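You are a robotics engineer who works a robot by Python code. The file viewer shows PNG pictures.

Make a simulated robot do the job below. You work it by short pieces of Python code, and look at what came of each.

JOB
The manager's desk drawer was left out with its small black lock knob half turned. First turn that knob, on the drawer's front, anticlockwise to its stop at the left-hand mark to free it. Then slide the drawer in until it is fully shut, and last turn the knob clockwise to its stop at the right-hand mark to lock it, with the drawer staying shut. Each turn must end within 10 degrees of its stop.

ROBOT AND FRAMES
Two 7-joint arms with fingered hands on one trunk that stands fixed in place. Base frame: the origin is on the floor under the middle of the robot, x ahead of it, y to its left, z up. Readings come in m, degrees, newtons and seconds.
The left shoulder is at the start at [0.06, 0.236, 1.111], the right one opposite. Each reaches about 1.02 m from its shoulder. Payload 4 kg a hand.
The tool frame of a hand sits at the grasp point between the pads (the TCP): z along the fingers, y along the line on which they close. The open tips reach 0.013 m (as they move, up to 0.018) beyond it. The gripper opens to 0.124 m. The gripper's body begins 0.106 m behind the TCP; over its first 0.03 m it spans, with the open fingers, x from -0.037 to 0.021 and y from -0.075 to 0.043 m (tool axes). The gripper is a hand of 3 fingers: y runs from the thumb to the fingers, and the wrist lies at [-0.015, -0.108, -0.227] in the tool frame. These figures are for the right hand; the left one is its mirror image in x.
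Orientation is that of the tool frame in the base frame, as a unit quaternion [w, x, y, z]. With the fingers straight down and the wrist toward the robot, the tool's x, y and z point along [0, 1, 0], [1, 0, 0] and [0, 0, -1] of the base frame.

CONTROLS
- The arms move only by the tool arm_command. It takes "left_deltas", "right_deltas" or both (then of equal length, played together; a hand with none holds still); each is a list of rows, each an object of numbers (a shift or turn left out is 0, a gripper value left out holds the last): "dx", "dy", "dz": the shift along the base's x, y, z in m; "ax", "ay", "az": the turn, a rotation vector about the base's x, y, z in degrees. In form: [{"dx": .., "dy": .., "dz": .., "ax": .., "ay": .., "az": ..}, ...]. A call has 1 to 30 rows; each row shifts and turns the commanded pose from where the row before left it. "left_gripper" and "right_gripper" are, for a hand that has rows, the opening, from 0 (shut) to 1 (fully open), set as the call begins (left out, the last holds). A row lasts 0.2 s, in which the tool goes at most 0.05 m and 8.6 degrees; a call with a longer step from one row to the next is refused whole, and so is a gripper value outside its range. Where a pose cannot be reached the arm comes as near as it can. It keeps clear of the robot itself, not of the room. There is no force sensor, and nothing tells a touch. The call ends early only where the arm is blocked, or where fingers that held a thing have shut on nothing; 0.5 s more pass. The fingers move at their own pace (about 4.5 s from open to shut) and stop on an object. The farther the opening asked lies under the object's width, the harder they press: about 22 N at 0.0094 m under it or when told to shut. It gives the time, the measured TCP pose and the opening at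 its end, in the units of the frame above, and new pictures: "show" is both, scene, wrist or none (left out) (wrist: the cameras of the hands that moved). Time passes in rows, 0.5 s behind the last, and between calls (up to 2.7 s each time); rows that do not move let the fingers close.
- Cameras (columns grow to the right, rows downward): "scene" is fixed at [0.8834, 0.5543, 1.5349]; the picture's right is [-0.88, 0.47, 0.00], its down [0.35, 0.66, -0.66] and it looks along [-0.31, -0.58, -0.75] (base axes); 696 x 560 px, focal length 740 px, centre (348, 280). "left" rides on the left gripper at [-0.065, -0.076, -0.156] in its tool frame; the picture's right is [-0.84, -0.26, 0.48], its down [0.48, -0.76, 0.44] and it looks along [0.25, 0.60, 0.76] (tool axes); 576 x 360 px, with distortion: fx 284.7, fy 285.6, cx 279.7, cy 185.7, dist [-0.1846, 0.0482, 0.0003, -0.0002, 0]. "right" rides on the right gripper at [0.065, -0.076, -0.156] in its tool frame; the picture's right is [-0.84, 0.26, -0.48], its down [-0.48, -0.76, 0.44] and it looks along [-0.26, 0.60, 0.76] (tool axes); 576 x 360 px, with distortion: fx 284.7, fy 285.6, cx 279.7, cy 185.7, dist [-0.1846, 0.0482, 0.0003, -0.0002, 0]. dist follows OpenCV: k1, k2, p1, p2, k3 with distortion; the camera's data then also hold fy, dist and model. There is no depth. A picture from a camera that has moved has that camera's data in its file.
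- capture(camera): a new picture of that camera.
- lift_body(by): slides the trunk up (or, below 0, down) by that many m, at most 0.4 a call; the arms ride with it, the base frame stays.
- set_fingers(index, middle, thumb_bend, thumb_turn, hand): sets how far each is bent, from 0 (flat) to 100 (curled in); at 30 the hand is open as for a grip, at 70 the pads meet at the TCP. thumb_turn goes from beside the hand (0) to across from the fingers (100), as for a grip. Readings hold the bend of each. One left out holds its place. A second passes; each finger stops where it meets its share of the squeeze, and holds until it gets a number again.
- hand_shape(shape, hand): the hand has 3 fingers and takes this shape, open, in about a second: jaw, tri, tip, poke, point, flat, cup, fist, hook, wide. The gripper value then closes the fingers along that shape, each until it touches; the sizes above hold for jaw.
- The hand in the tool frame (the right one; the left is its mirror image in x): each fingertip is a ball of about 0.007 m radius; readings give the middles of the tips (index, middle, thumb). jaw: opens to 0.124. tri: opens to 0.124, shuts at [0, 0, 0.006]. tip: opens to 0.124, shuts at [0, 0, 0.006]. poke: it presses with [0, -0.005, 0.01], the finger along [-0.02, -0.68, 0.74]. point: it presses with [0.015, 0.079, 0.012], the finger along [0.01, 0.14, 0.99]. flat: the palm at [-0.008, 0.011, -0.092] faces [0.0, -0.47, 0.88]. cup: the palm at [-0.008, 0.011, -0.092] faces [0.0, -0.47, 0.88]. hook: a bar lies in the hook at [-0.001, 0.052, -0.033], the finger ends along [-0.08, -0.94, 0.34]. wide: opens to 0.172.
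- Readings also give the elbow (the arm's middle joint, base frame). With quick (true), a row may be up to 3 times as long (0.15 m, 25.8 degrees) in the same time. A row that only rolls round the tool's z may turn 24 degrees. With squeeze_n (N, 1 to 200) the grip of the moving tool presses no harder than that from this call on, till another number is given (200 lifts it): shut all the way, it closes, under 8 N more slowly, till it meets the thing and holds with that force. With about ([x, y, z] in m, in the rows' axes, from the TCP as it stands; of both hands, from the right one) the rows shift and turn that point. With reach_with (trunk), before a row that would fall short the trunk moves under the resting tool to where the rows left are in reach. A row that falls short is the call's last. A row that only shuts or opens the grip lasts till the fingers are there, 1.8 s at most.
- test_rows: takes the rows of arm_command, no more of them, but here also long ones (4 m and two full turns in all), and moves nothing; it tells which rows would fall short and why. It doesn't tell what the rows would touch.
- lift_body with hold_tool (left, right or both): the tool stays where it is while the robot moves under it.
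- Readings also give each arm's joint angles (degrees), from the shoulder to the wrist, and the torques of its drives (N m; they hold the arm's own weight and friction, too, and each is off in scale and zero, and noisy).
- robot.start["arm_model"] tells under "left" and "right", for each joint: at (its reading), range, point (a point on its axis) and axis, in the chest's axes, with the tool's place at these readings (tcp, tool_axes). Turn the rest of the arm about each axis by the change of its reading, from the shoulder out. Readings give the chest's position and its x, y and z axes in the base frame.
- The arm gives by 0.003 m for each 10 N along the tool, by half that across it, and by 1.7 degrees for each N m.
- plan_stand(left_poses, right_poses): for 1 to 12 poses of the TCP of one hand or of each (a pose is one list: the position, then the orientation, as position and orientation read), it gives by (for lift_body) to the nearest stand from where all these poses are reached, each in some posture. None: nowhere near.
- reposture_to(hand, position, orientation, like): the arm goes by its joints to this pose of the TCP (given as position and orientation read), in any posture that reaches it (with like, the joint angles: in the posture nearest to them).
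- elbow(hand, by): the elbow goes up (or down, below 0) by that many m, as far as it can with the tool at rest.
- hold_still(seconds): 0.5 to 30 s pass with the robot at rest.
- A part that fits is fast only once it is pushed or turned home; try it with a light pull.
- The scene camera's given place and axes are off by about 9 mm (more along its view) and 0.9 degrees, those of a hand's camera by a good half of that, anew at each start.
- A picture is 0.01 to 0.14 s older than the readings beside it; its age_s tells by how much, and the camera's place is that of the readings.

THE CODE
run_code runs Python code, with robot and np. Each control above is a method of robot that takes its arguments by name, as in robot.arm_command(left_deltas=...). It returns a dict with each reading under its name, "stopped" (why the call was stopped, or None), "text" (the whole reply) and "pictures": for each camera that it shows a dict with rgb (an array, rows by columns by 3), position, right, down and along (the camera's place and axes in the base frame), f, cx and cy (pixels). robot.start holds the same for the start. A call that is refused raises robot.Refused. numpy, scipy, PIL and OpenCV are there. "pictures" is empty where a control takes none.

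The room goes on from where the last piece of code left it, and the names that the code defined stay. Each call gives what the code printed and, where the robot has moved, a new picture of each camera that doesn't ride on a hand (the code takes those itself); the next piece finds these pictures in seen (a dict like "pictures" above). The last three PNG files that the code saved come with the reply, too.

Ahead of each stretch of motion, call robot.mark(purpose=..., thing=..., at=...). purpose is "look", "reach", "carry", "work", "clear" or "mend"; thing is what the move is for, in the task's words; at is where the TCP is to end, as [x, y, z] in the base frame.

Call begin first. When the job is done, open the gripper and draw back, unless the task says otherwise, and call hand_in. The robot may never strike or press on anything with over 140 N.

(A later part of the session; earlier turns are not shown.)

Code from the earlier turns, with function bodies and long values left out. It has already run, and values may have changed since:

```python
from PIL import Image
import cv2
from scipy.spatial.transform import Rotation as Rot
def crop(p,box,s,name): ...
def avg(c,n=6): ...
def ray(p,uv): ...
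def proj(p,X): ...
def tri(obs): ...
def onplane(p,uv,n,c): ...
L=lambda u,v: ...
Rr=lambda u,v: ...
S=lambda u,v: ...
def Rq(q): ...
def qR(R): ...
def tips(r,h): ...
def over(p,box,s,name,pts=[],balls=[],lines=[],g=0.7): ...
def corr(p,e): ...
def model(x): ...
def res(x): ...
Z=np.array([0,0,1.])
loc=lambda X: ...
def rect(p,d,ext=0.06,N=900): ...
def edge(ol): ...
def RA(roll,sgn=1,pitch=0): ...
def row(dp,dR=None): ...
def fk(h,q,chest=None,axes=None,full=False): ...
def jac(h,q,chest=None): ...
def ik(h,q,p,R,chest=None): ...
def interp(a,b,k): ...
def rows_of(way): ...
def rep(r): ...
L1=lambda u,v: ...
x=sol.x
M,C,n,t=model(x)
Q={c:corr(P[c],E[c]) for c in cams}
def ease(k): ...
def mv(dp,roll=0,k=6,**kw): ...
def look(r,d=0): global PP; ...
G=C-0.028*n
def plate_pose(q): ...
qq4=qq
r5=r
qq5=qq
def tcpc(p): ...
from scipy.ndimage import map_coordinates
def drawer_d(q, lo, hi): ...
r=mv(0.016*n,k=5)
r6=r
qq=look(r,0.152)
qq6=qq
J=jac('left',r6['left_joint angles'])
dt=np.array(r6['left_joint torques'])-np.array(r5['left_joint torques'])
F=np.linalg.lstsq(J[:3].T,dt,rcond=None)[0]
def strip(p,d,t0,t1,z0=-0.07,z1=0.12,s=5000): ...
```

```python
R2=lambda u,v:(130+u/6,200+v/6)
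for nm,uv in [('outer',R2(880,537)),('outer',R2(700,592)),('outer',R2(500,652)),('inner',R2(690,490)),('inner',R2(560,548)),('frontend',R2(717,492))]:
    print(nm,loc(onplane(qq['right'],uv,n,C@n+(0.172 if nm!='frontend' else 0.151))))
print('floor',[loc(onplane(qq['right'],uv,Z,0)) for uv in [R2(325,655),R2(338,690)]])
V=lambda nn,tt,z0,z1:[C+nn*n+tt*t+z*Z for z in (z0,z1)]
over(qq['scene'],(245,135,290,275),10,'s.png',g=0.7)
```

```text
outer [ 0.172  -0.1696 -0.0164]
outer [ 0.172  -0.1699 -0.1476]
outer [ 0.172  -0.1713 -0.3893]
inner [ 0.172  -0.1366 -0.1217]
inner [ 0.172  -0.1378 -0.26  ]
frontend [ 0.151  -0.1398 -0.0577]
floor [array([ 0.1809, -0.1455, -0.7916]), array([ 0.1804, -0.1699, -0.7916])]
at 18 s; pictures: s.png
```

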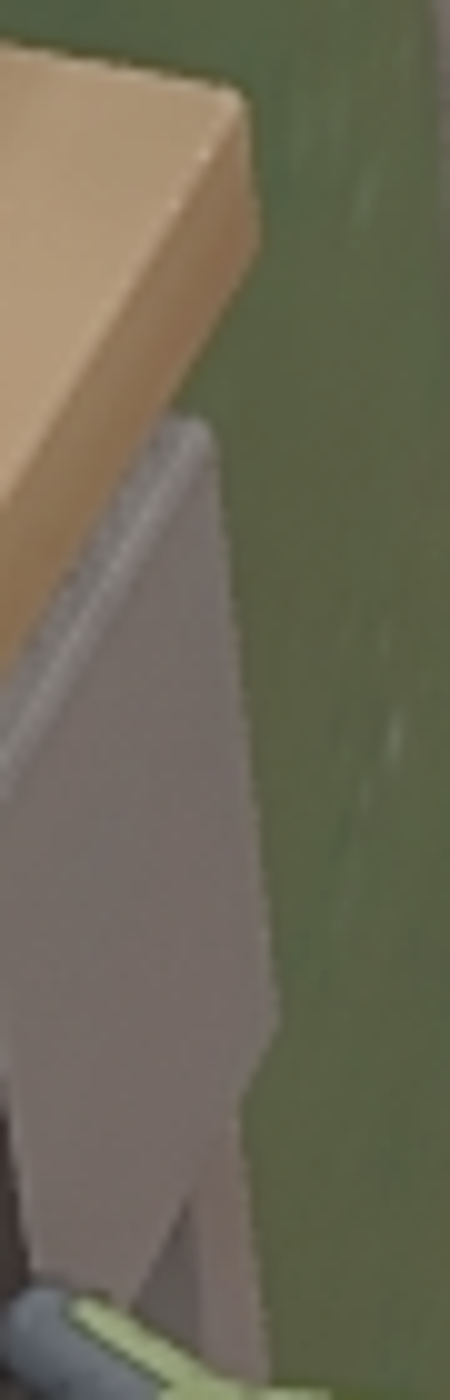

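```python
r=mv(0.0045*n,k=3); rep(r); r7=r
qq=look(r,0.152); qq7=qq
print(loc(tcpc(PP['left'])),drawer_d(qq['scene'],0.14,0.165))
def force(r):
    J=jac('left',r['left_joint angles']); dt=np.array(r['left_joint torques'])-np.array(r5['left_joint torques'])
    F=np.linalg.lstsq(J[:3].T,dt,rcond=None)[0]; return np.array([F@n,F@t,F[2]])
print(force(r))
Image.fromarray(np.hstack([strip(q[c],0.1496,0.08,0.02) for c in ['scene','right'] for q in (qq6,qq7)])).save('c.png')
```

```text
stopped None loc [ 0.123   0.0005 -0.0001] rot n,t,z [-49.2   0.2   0.3]
  left_gripper_width 0.011
  left_bend [69.0, 68.0, 64.0, 100.0]
  left_fingertips [[-0.0085, 0.0086, 0.0038], [0.0096, 0.0099, 0.0058], [0.0012, -0.0144, 0.008]]
  left_joint angles [32.3, 103.5, 54.6, 104.8, -1.3, -64.3, 39.6]
  left_joint torques [-10.24, -14.61, 19.36, -0.39, -1.8, 1.34, -0.37]
  left_elbow [0.4027, 0.3633, 0.9426]
  chest position [0.0002, 0.0014, 1.11]
[ 0.1223 -0.0011 -0.0004] 0.14959999999999896
[25.183   2.582  -5.1326]
at 18 s; pictures: scene, a.png, b.png, c.png
```

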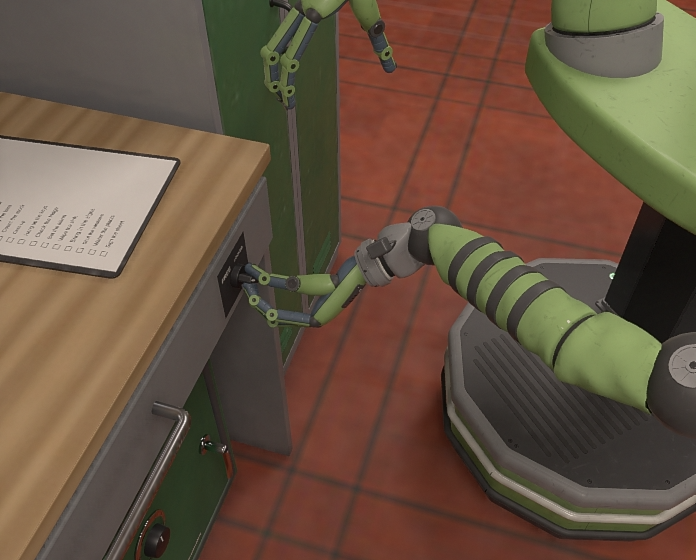

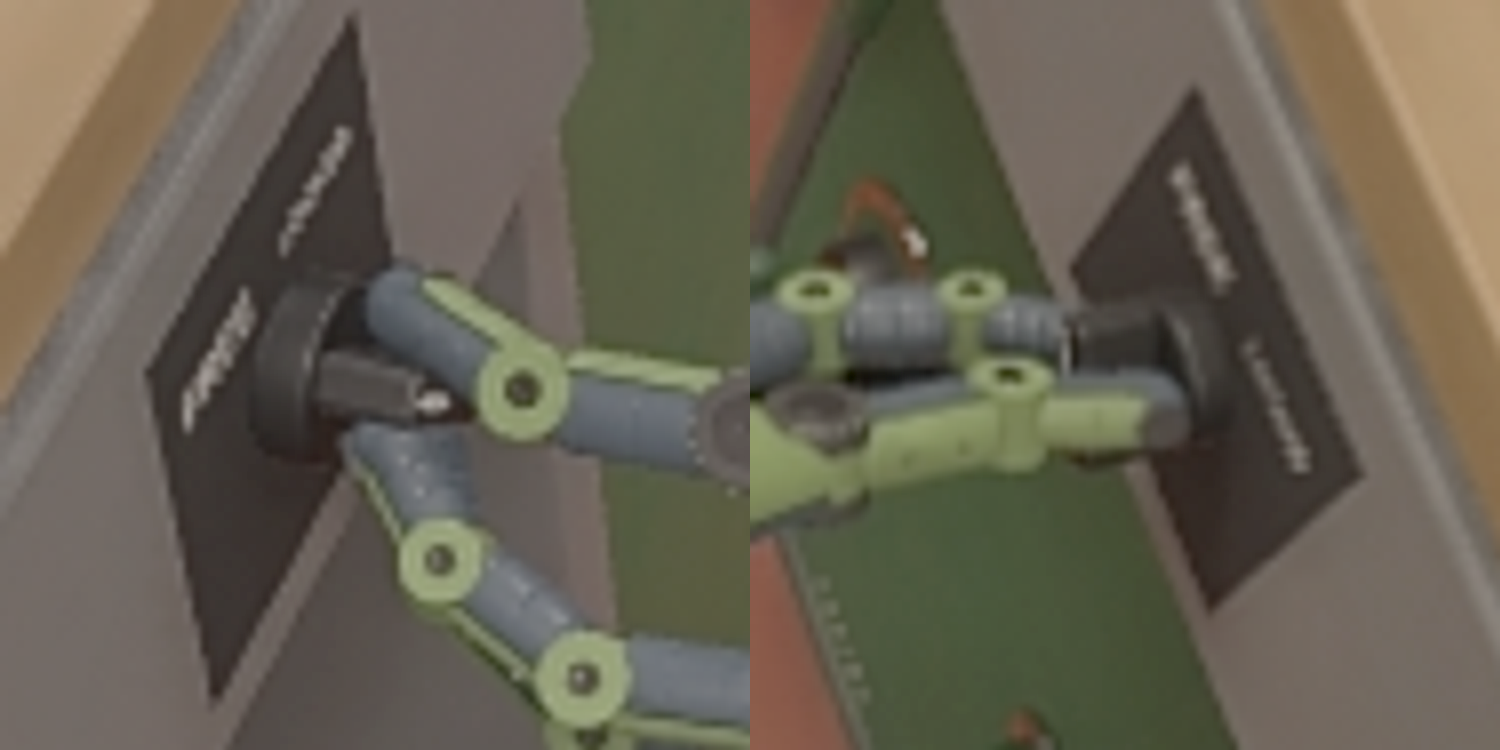

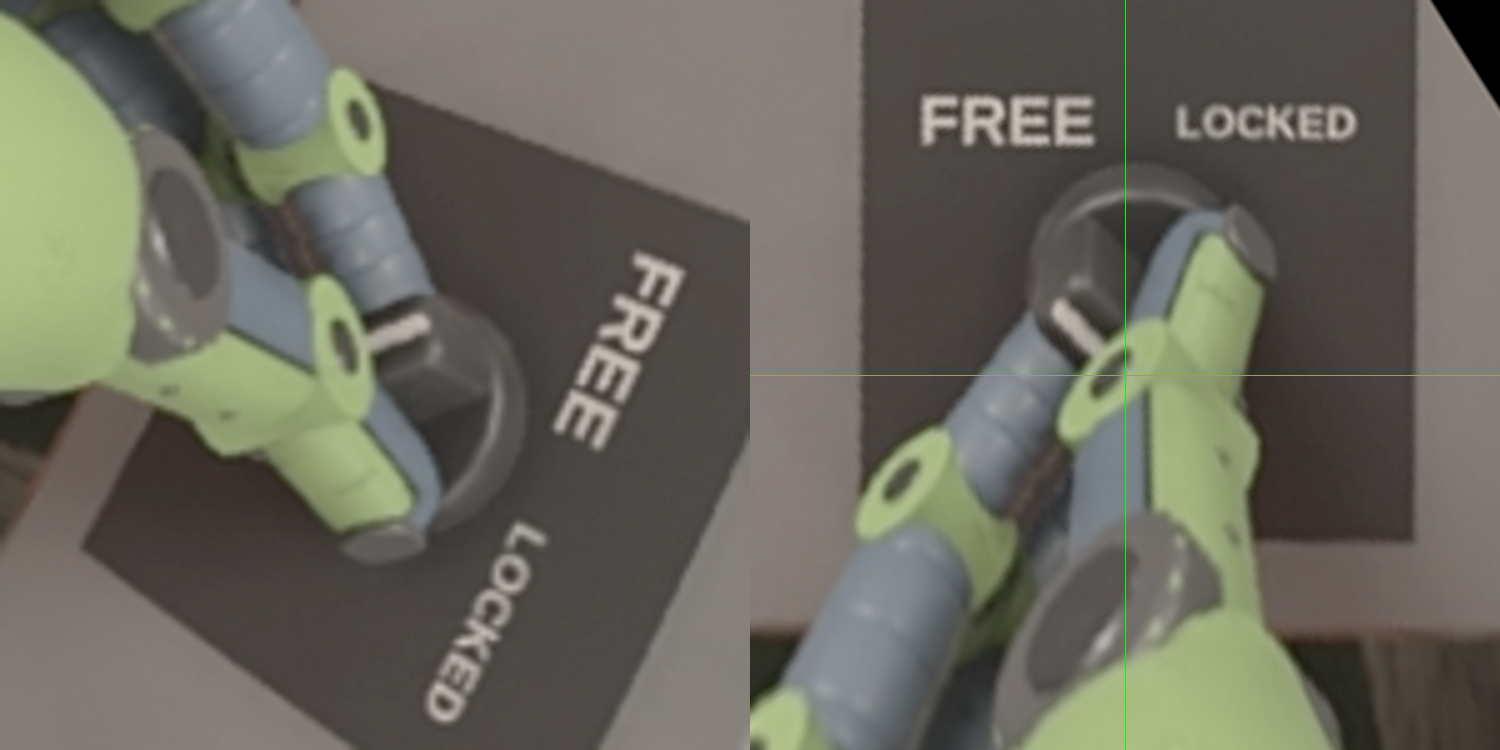

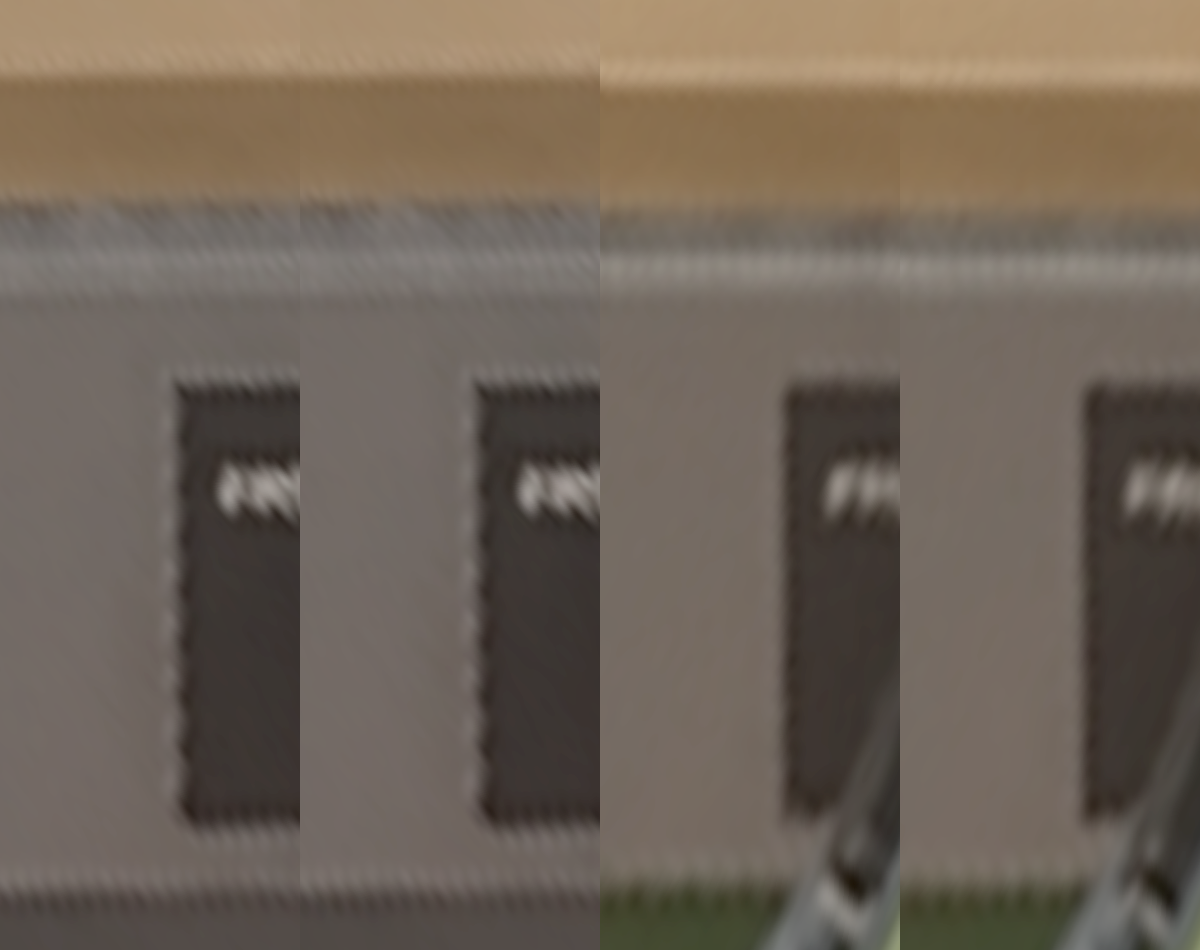

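```python
robot.mark(purpose='work',thing='lock knob: turn clockwise to the right-hand mark',at=[float(v) for v in G+0.15*n])
W=ease(18); back=np.r_[0.002,0.002,0.0015,np.zeros(15)]
rows=[row(-b*n,Rot.from_rotvec(np.radians(100*w)*n).as_matrix()) for w,b in zip(W,back)]
r=robot.arm_command(left_deltas=rows); rep(r); r8=r
qq=look(r,0.1496); qq8=qq
print(loc(tcpc(PP['left'])),drawer_d(qq['scene'],0.14,0.165))
```

```text
stopped None loc [0.1213 0.0009 0.001 ] rot n,t,z [50.4 -0.1  0.3]
  left_gripper_width 0.0114
  left_bend [68.0, 69.0, 64.0, 100.0]
  left_fingertips [[-0.0088, 0.0098, 0.0052], [0.0092, 0.0091, 0.0051], [-0.0006, -0.0139, 0.0094]]
  left_joint angles [11.3, 100.4, 20.6, 82.7, -46.0, -98.4, 8.2]
  left_joint torques [-9.39, -20.02, 13.1, -2.44, -0.8, 0.34, -0.21]
  left_elbow [0.4409, 0.2616, 0.9904]
  chest position [0.0015, 0.0014, 1.1103]
[0.1212 0.0003 0.0003] 0.14959999999999896
at 22 s; pictures: scene, a.png, b.png
```

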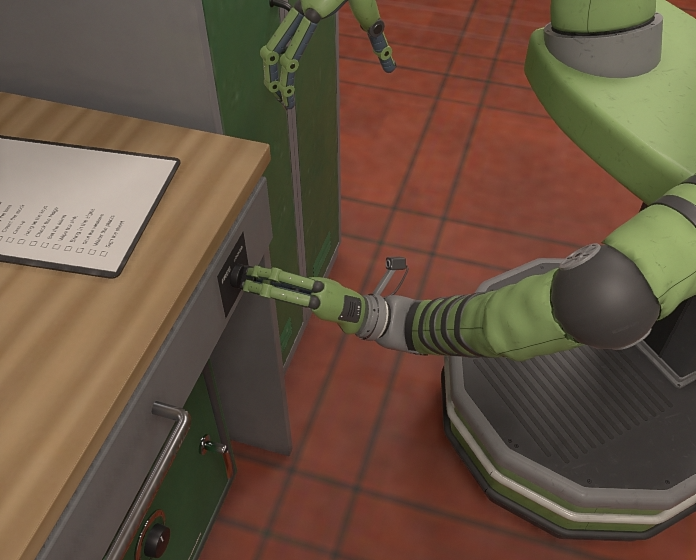

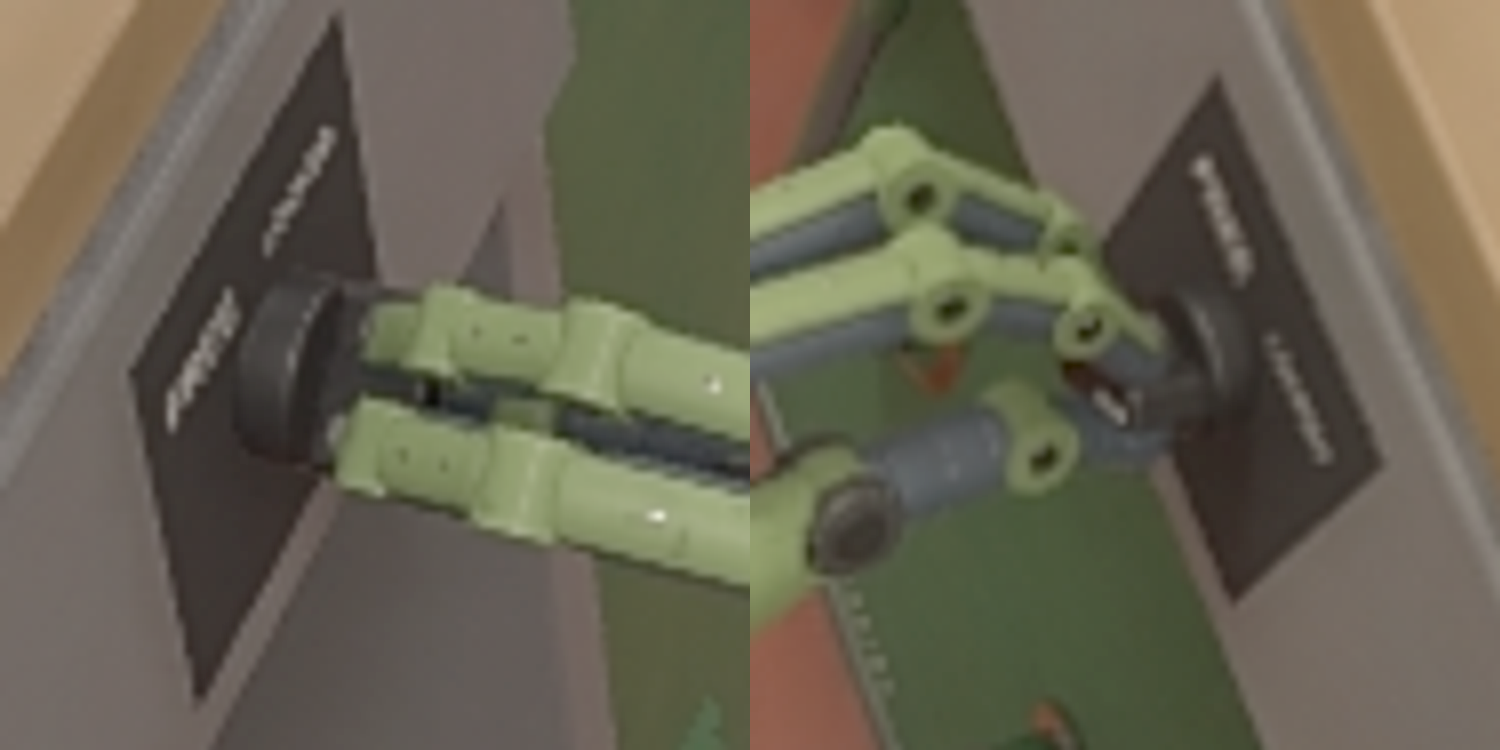

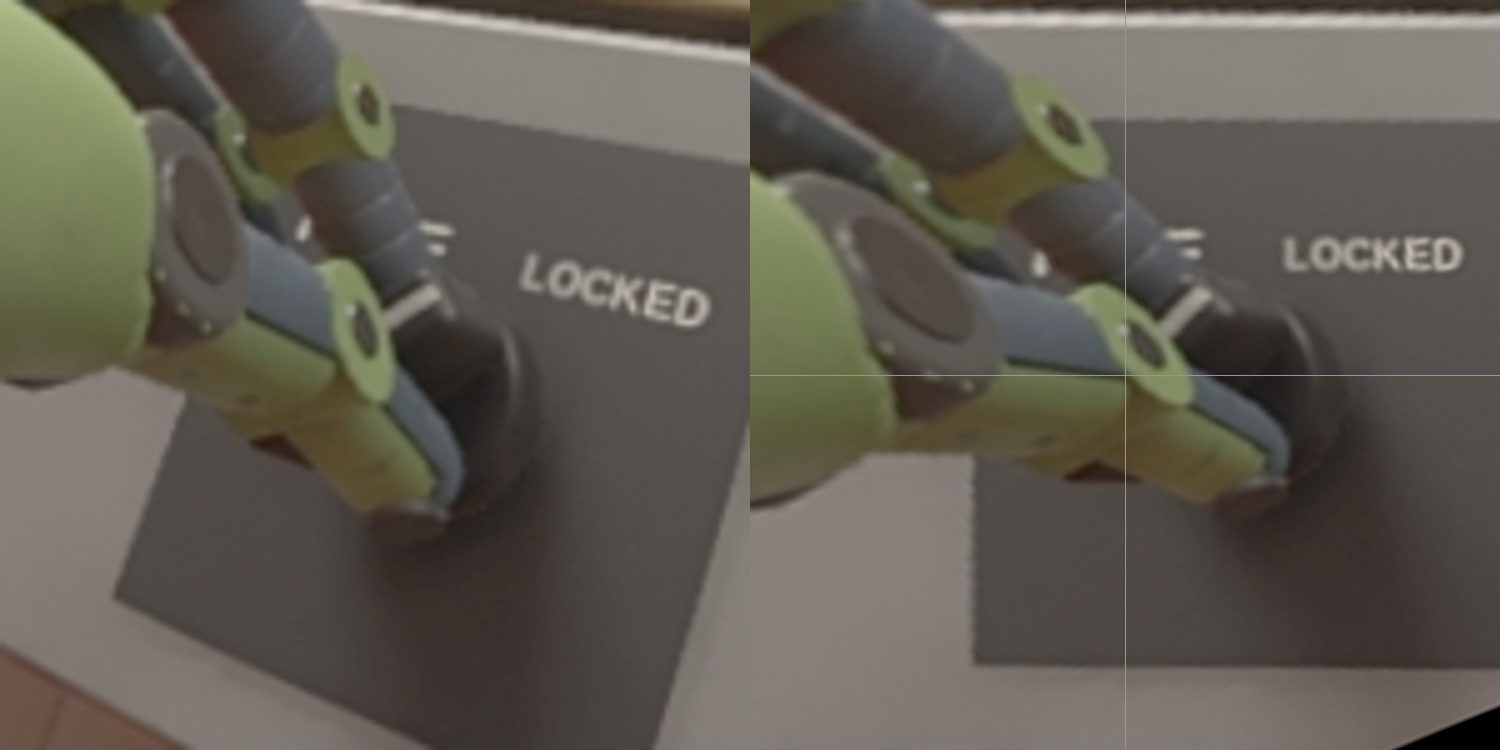

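```python
rows=[row(-b*n) for b in [0.0015,0.0015,0.0005,0.0,0.0]]+[row(-0.11*w*n) for w in ease(15)]
tr_=robot.test_rows(left_deltas=rows); print(tr_['text'])
if 'every row is in reach' in tr_['text']:
    robot.mark(purpose='clear',thing='lock knob',at=[float(v) for v in G+0.04*n])
    r=robot.arm_command(left_deltas=rows,left_gripper=1.0); rep(r); r9=r
    qq=look(r,0.1496)
    print(loc(tcpc(PP['left'])),drawer_d(qq['scene'],0.14,0.165))
```

```text
every row is in reach
left fingertips at the last pose, as now bent (base frame): [[0.615, -0.023, 0.805], [0.625, -0.013, 0.793], [0.612, -0.032, 0.782]]
stopped None loc [ 0.0125  0.0016 -0.0004] rot n,t,z [50.9  0.1  0.2]
  left_gripper_width 0.1166
  left_bend [30.0, 30.0, 35.0, 98.0]
  left_fingertips [[-0.0078, 0.0693, 0.0044], [0.0084, 0.069, 0.0047], [-0.0004, -0.0687, 0.0016]]
  left_joint angles [27.1, 97.9, 20.9, 99.3, -61.4, -100.9, -1.0]
  left_joint torques [-5.17, -16.32, 9.63, 1.58, -0.63, -0.67, 0.11]
  left_elbow [0.4149, 0.3586, 0.9711]
  chest position [0.0016, 0.0015, 1.1116]
[ 0.0138  0.0011 -0.0006] 0.14959999999999896
at 29 s; pictures: scene, a.png, b.png
```

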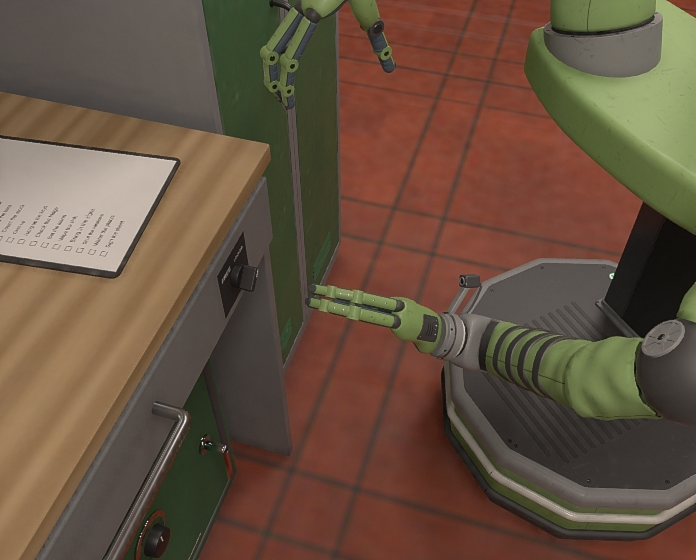

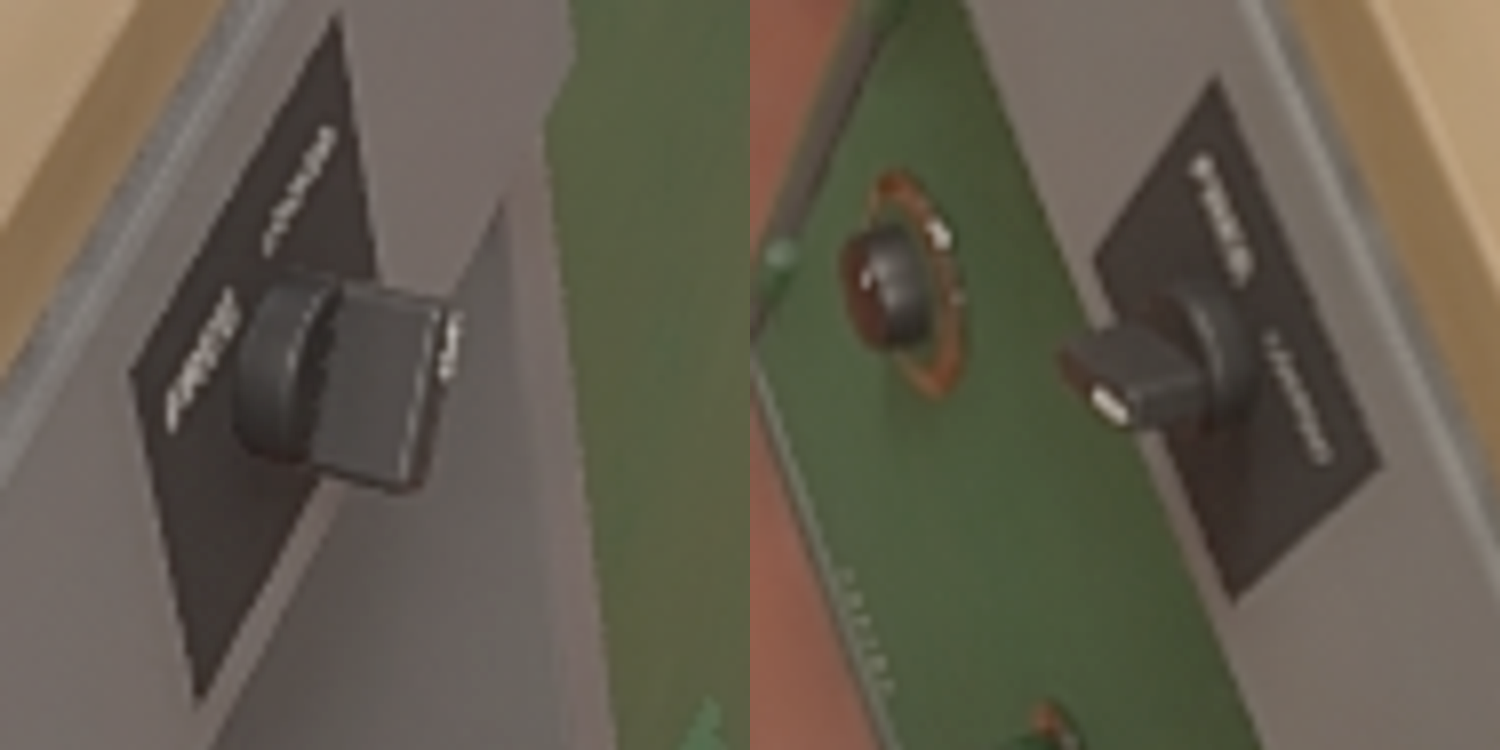

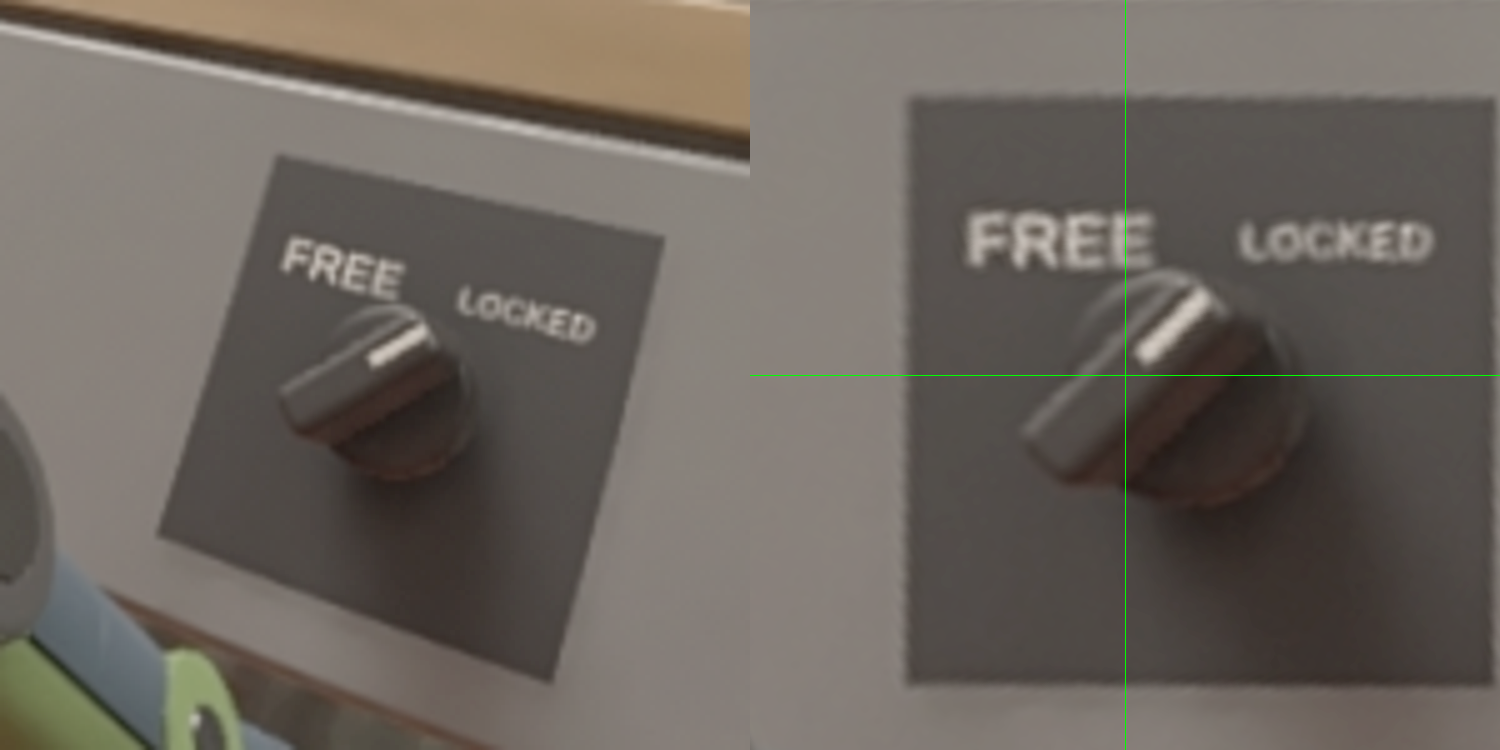

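Request:
hand_in()

```text
Handed in.
```

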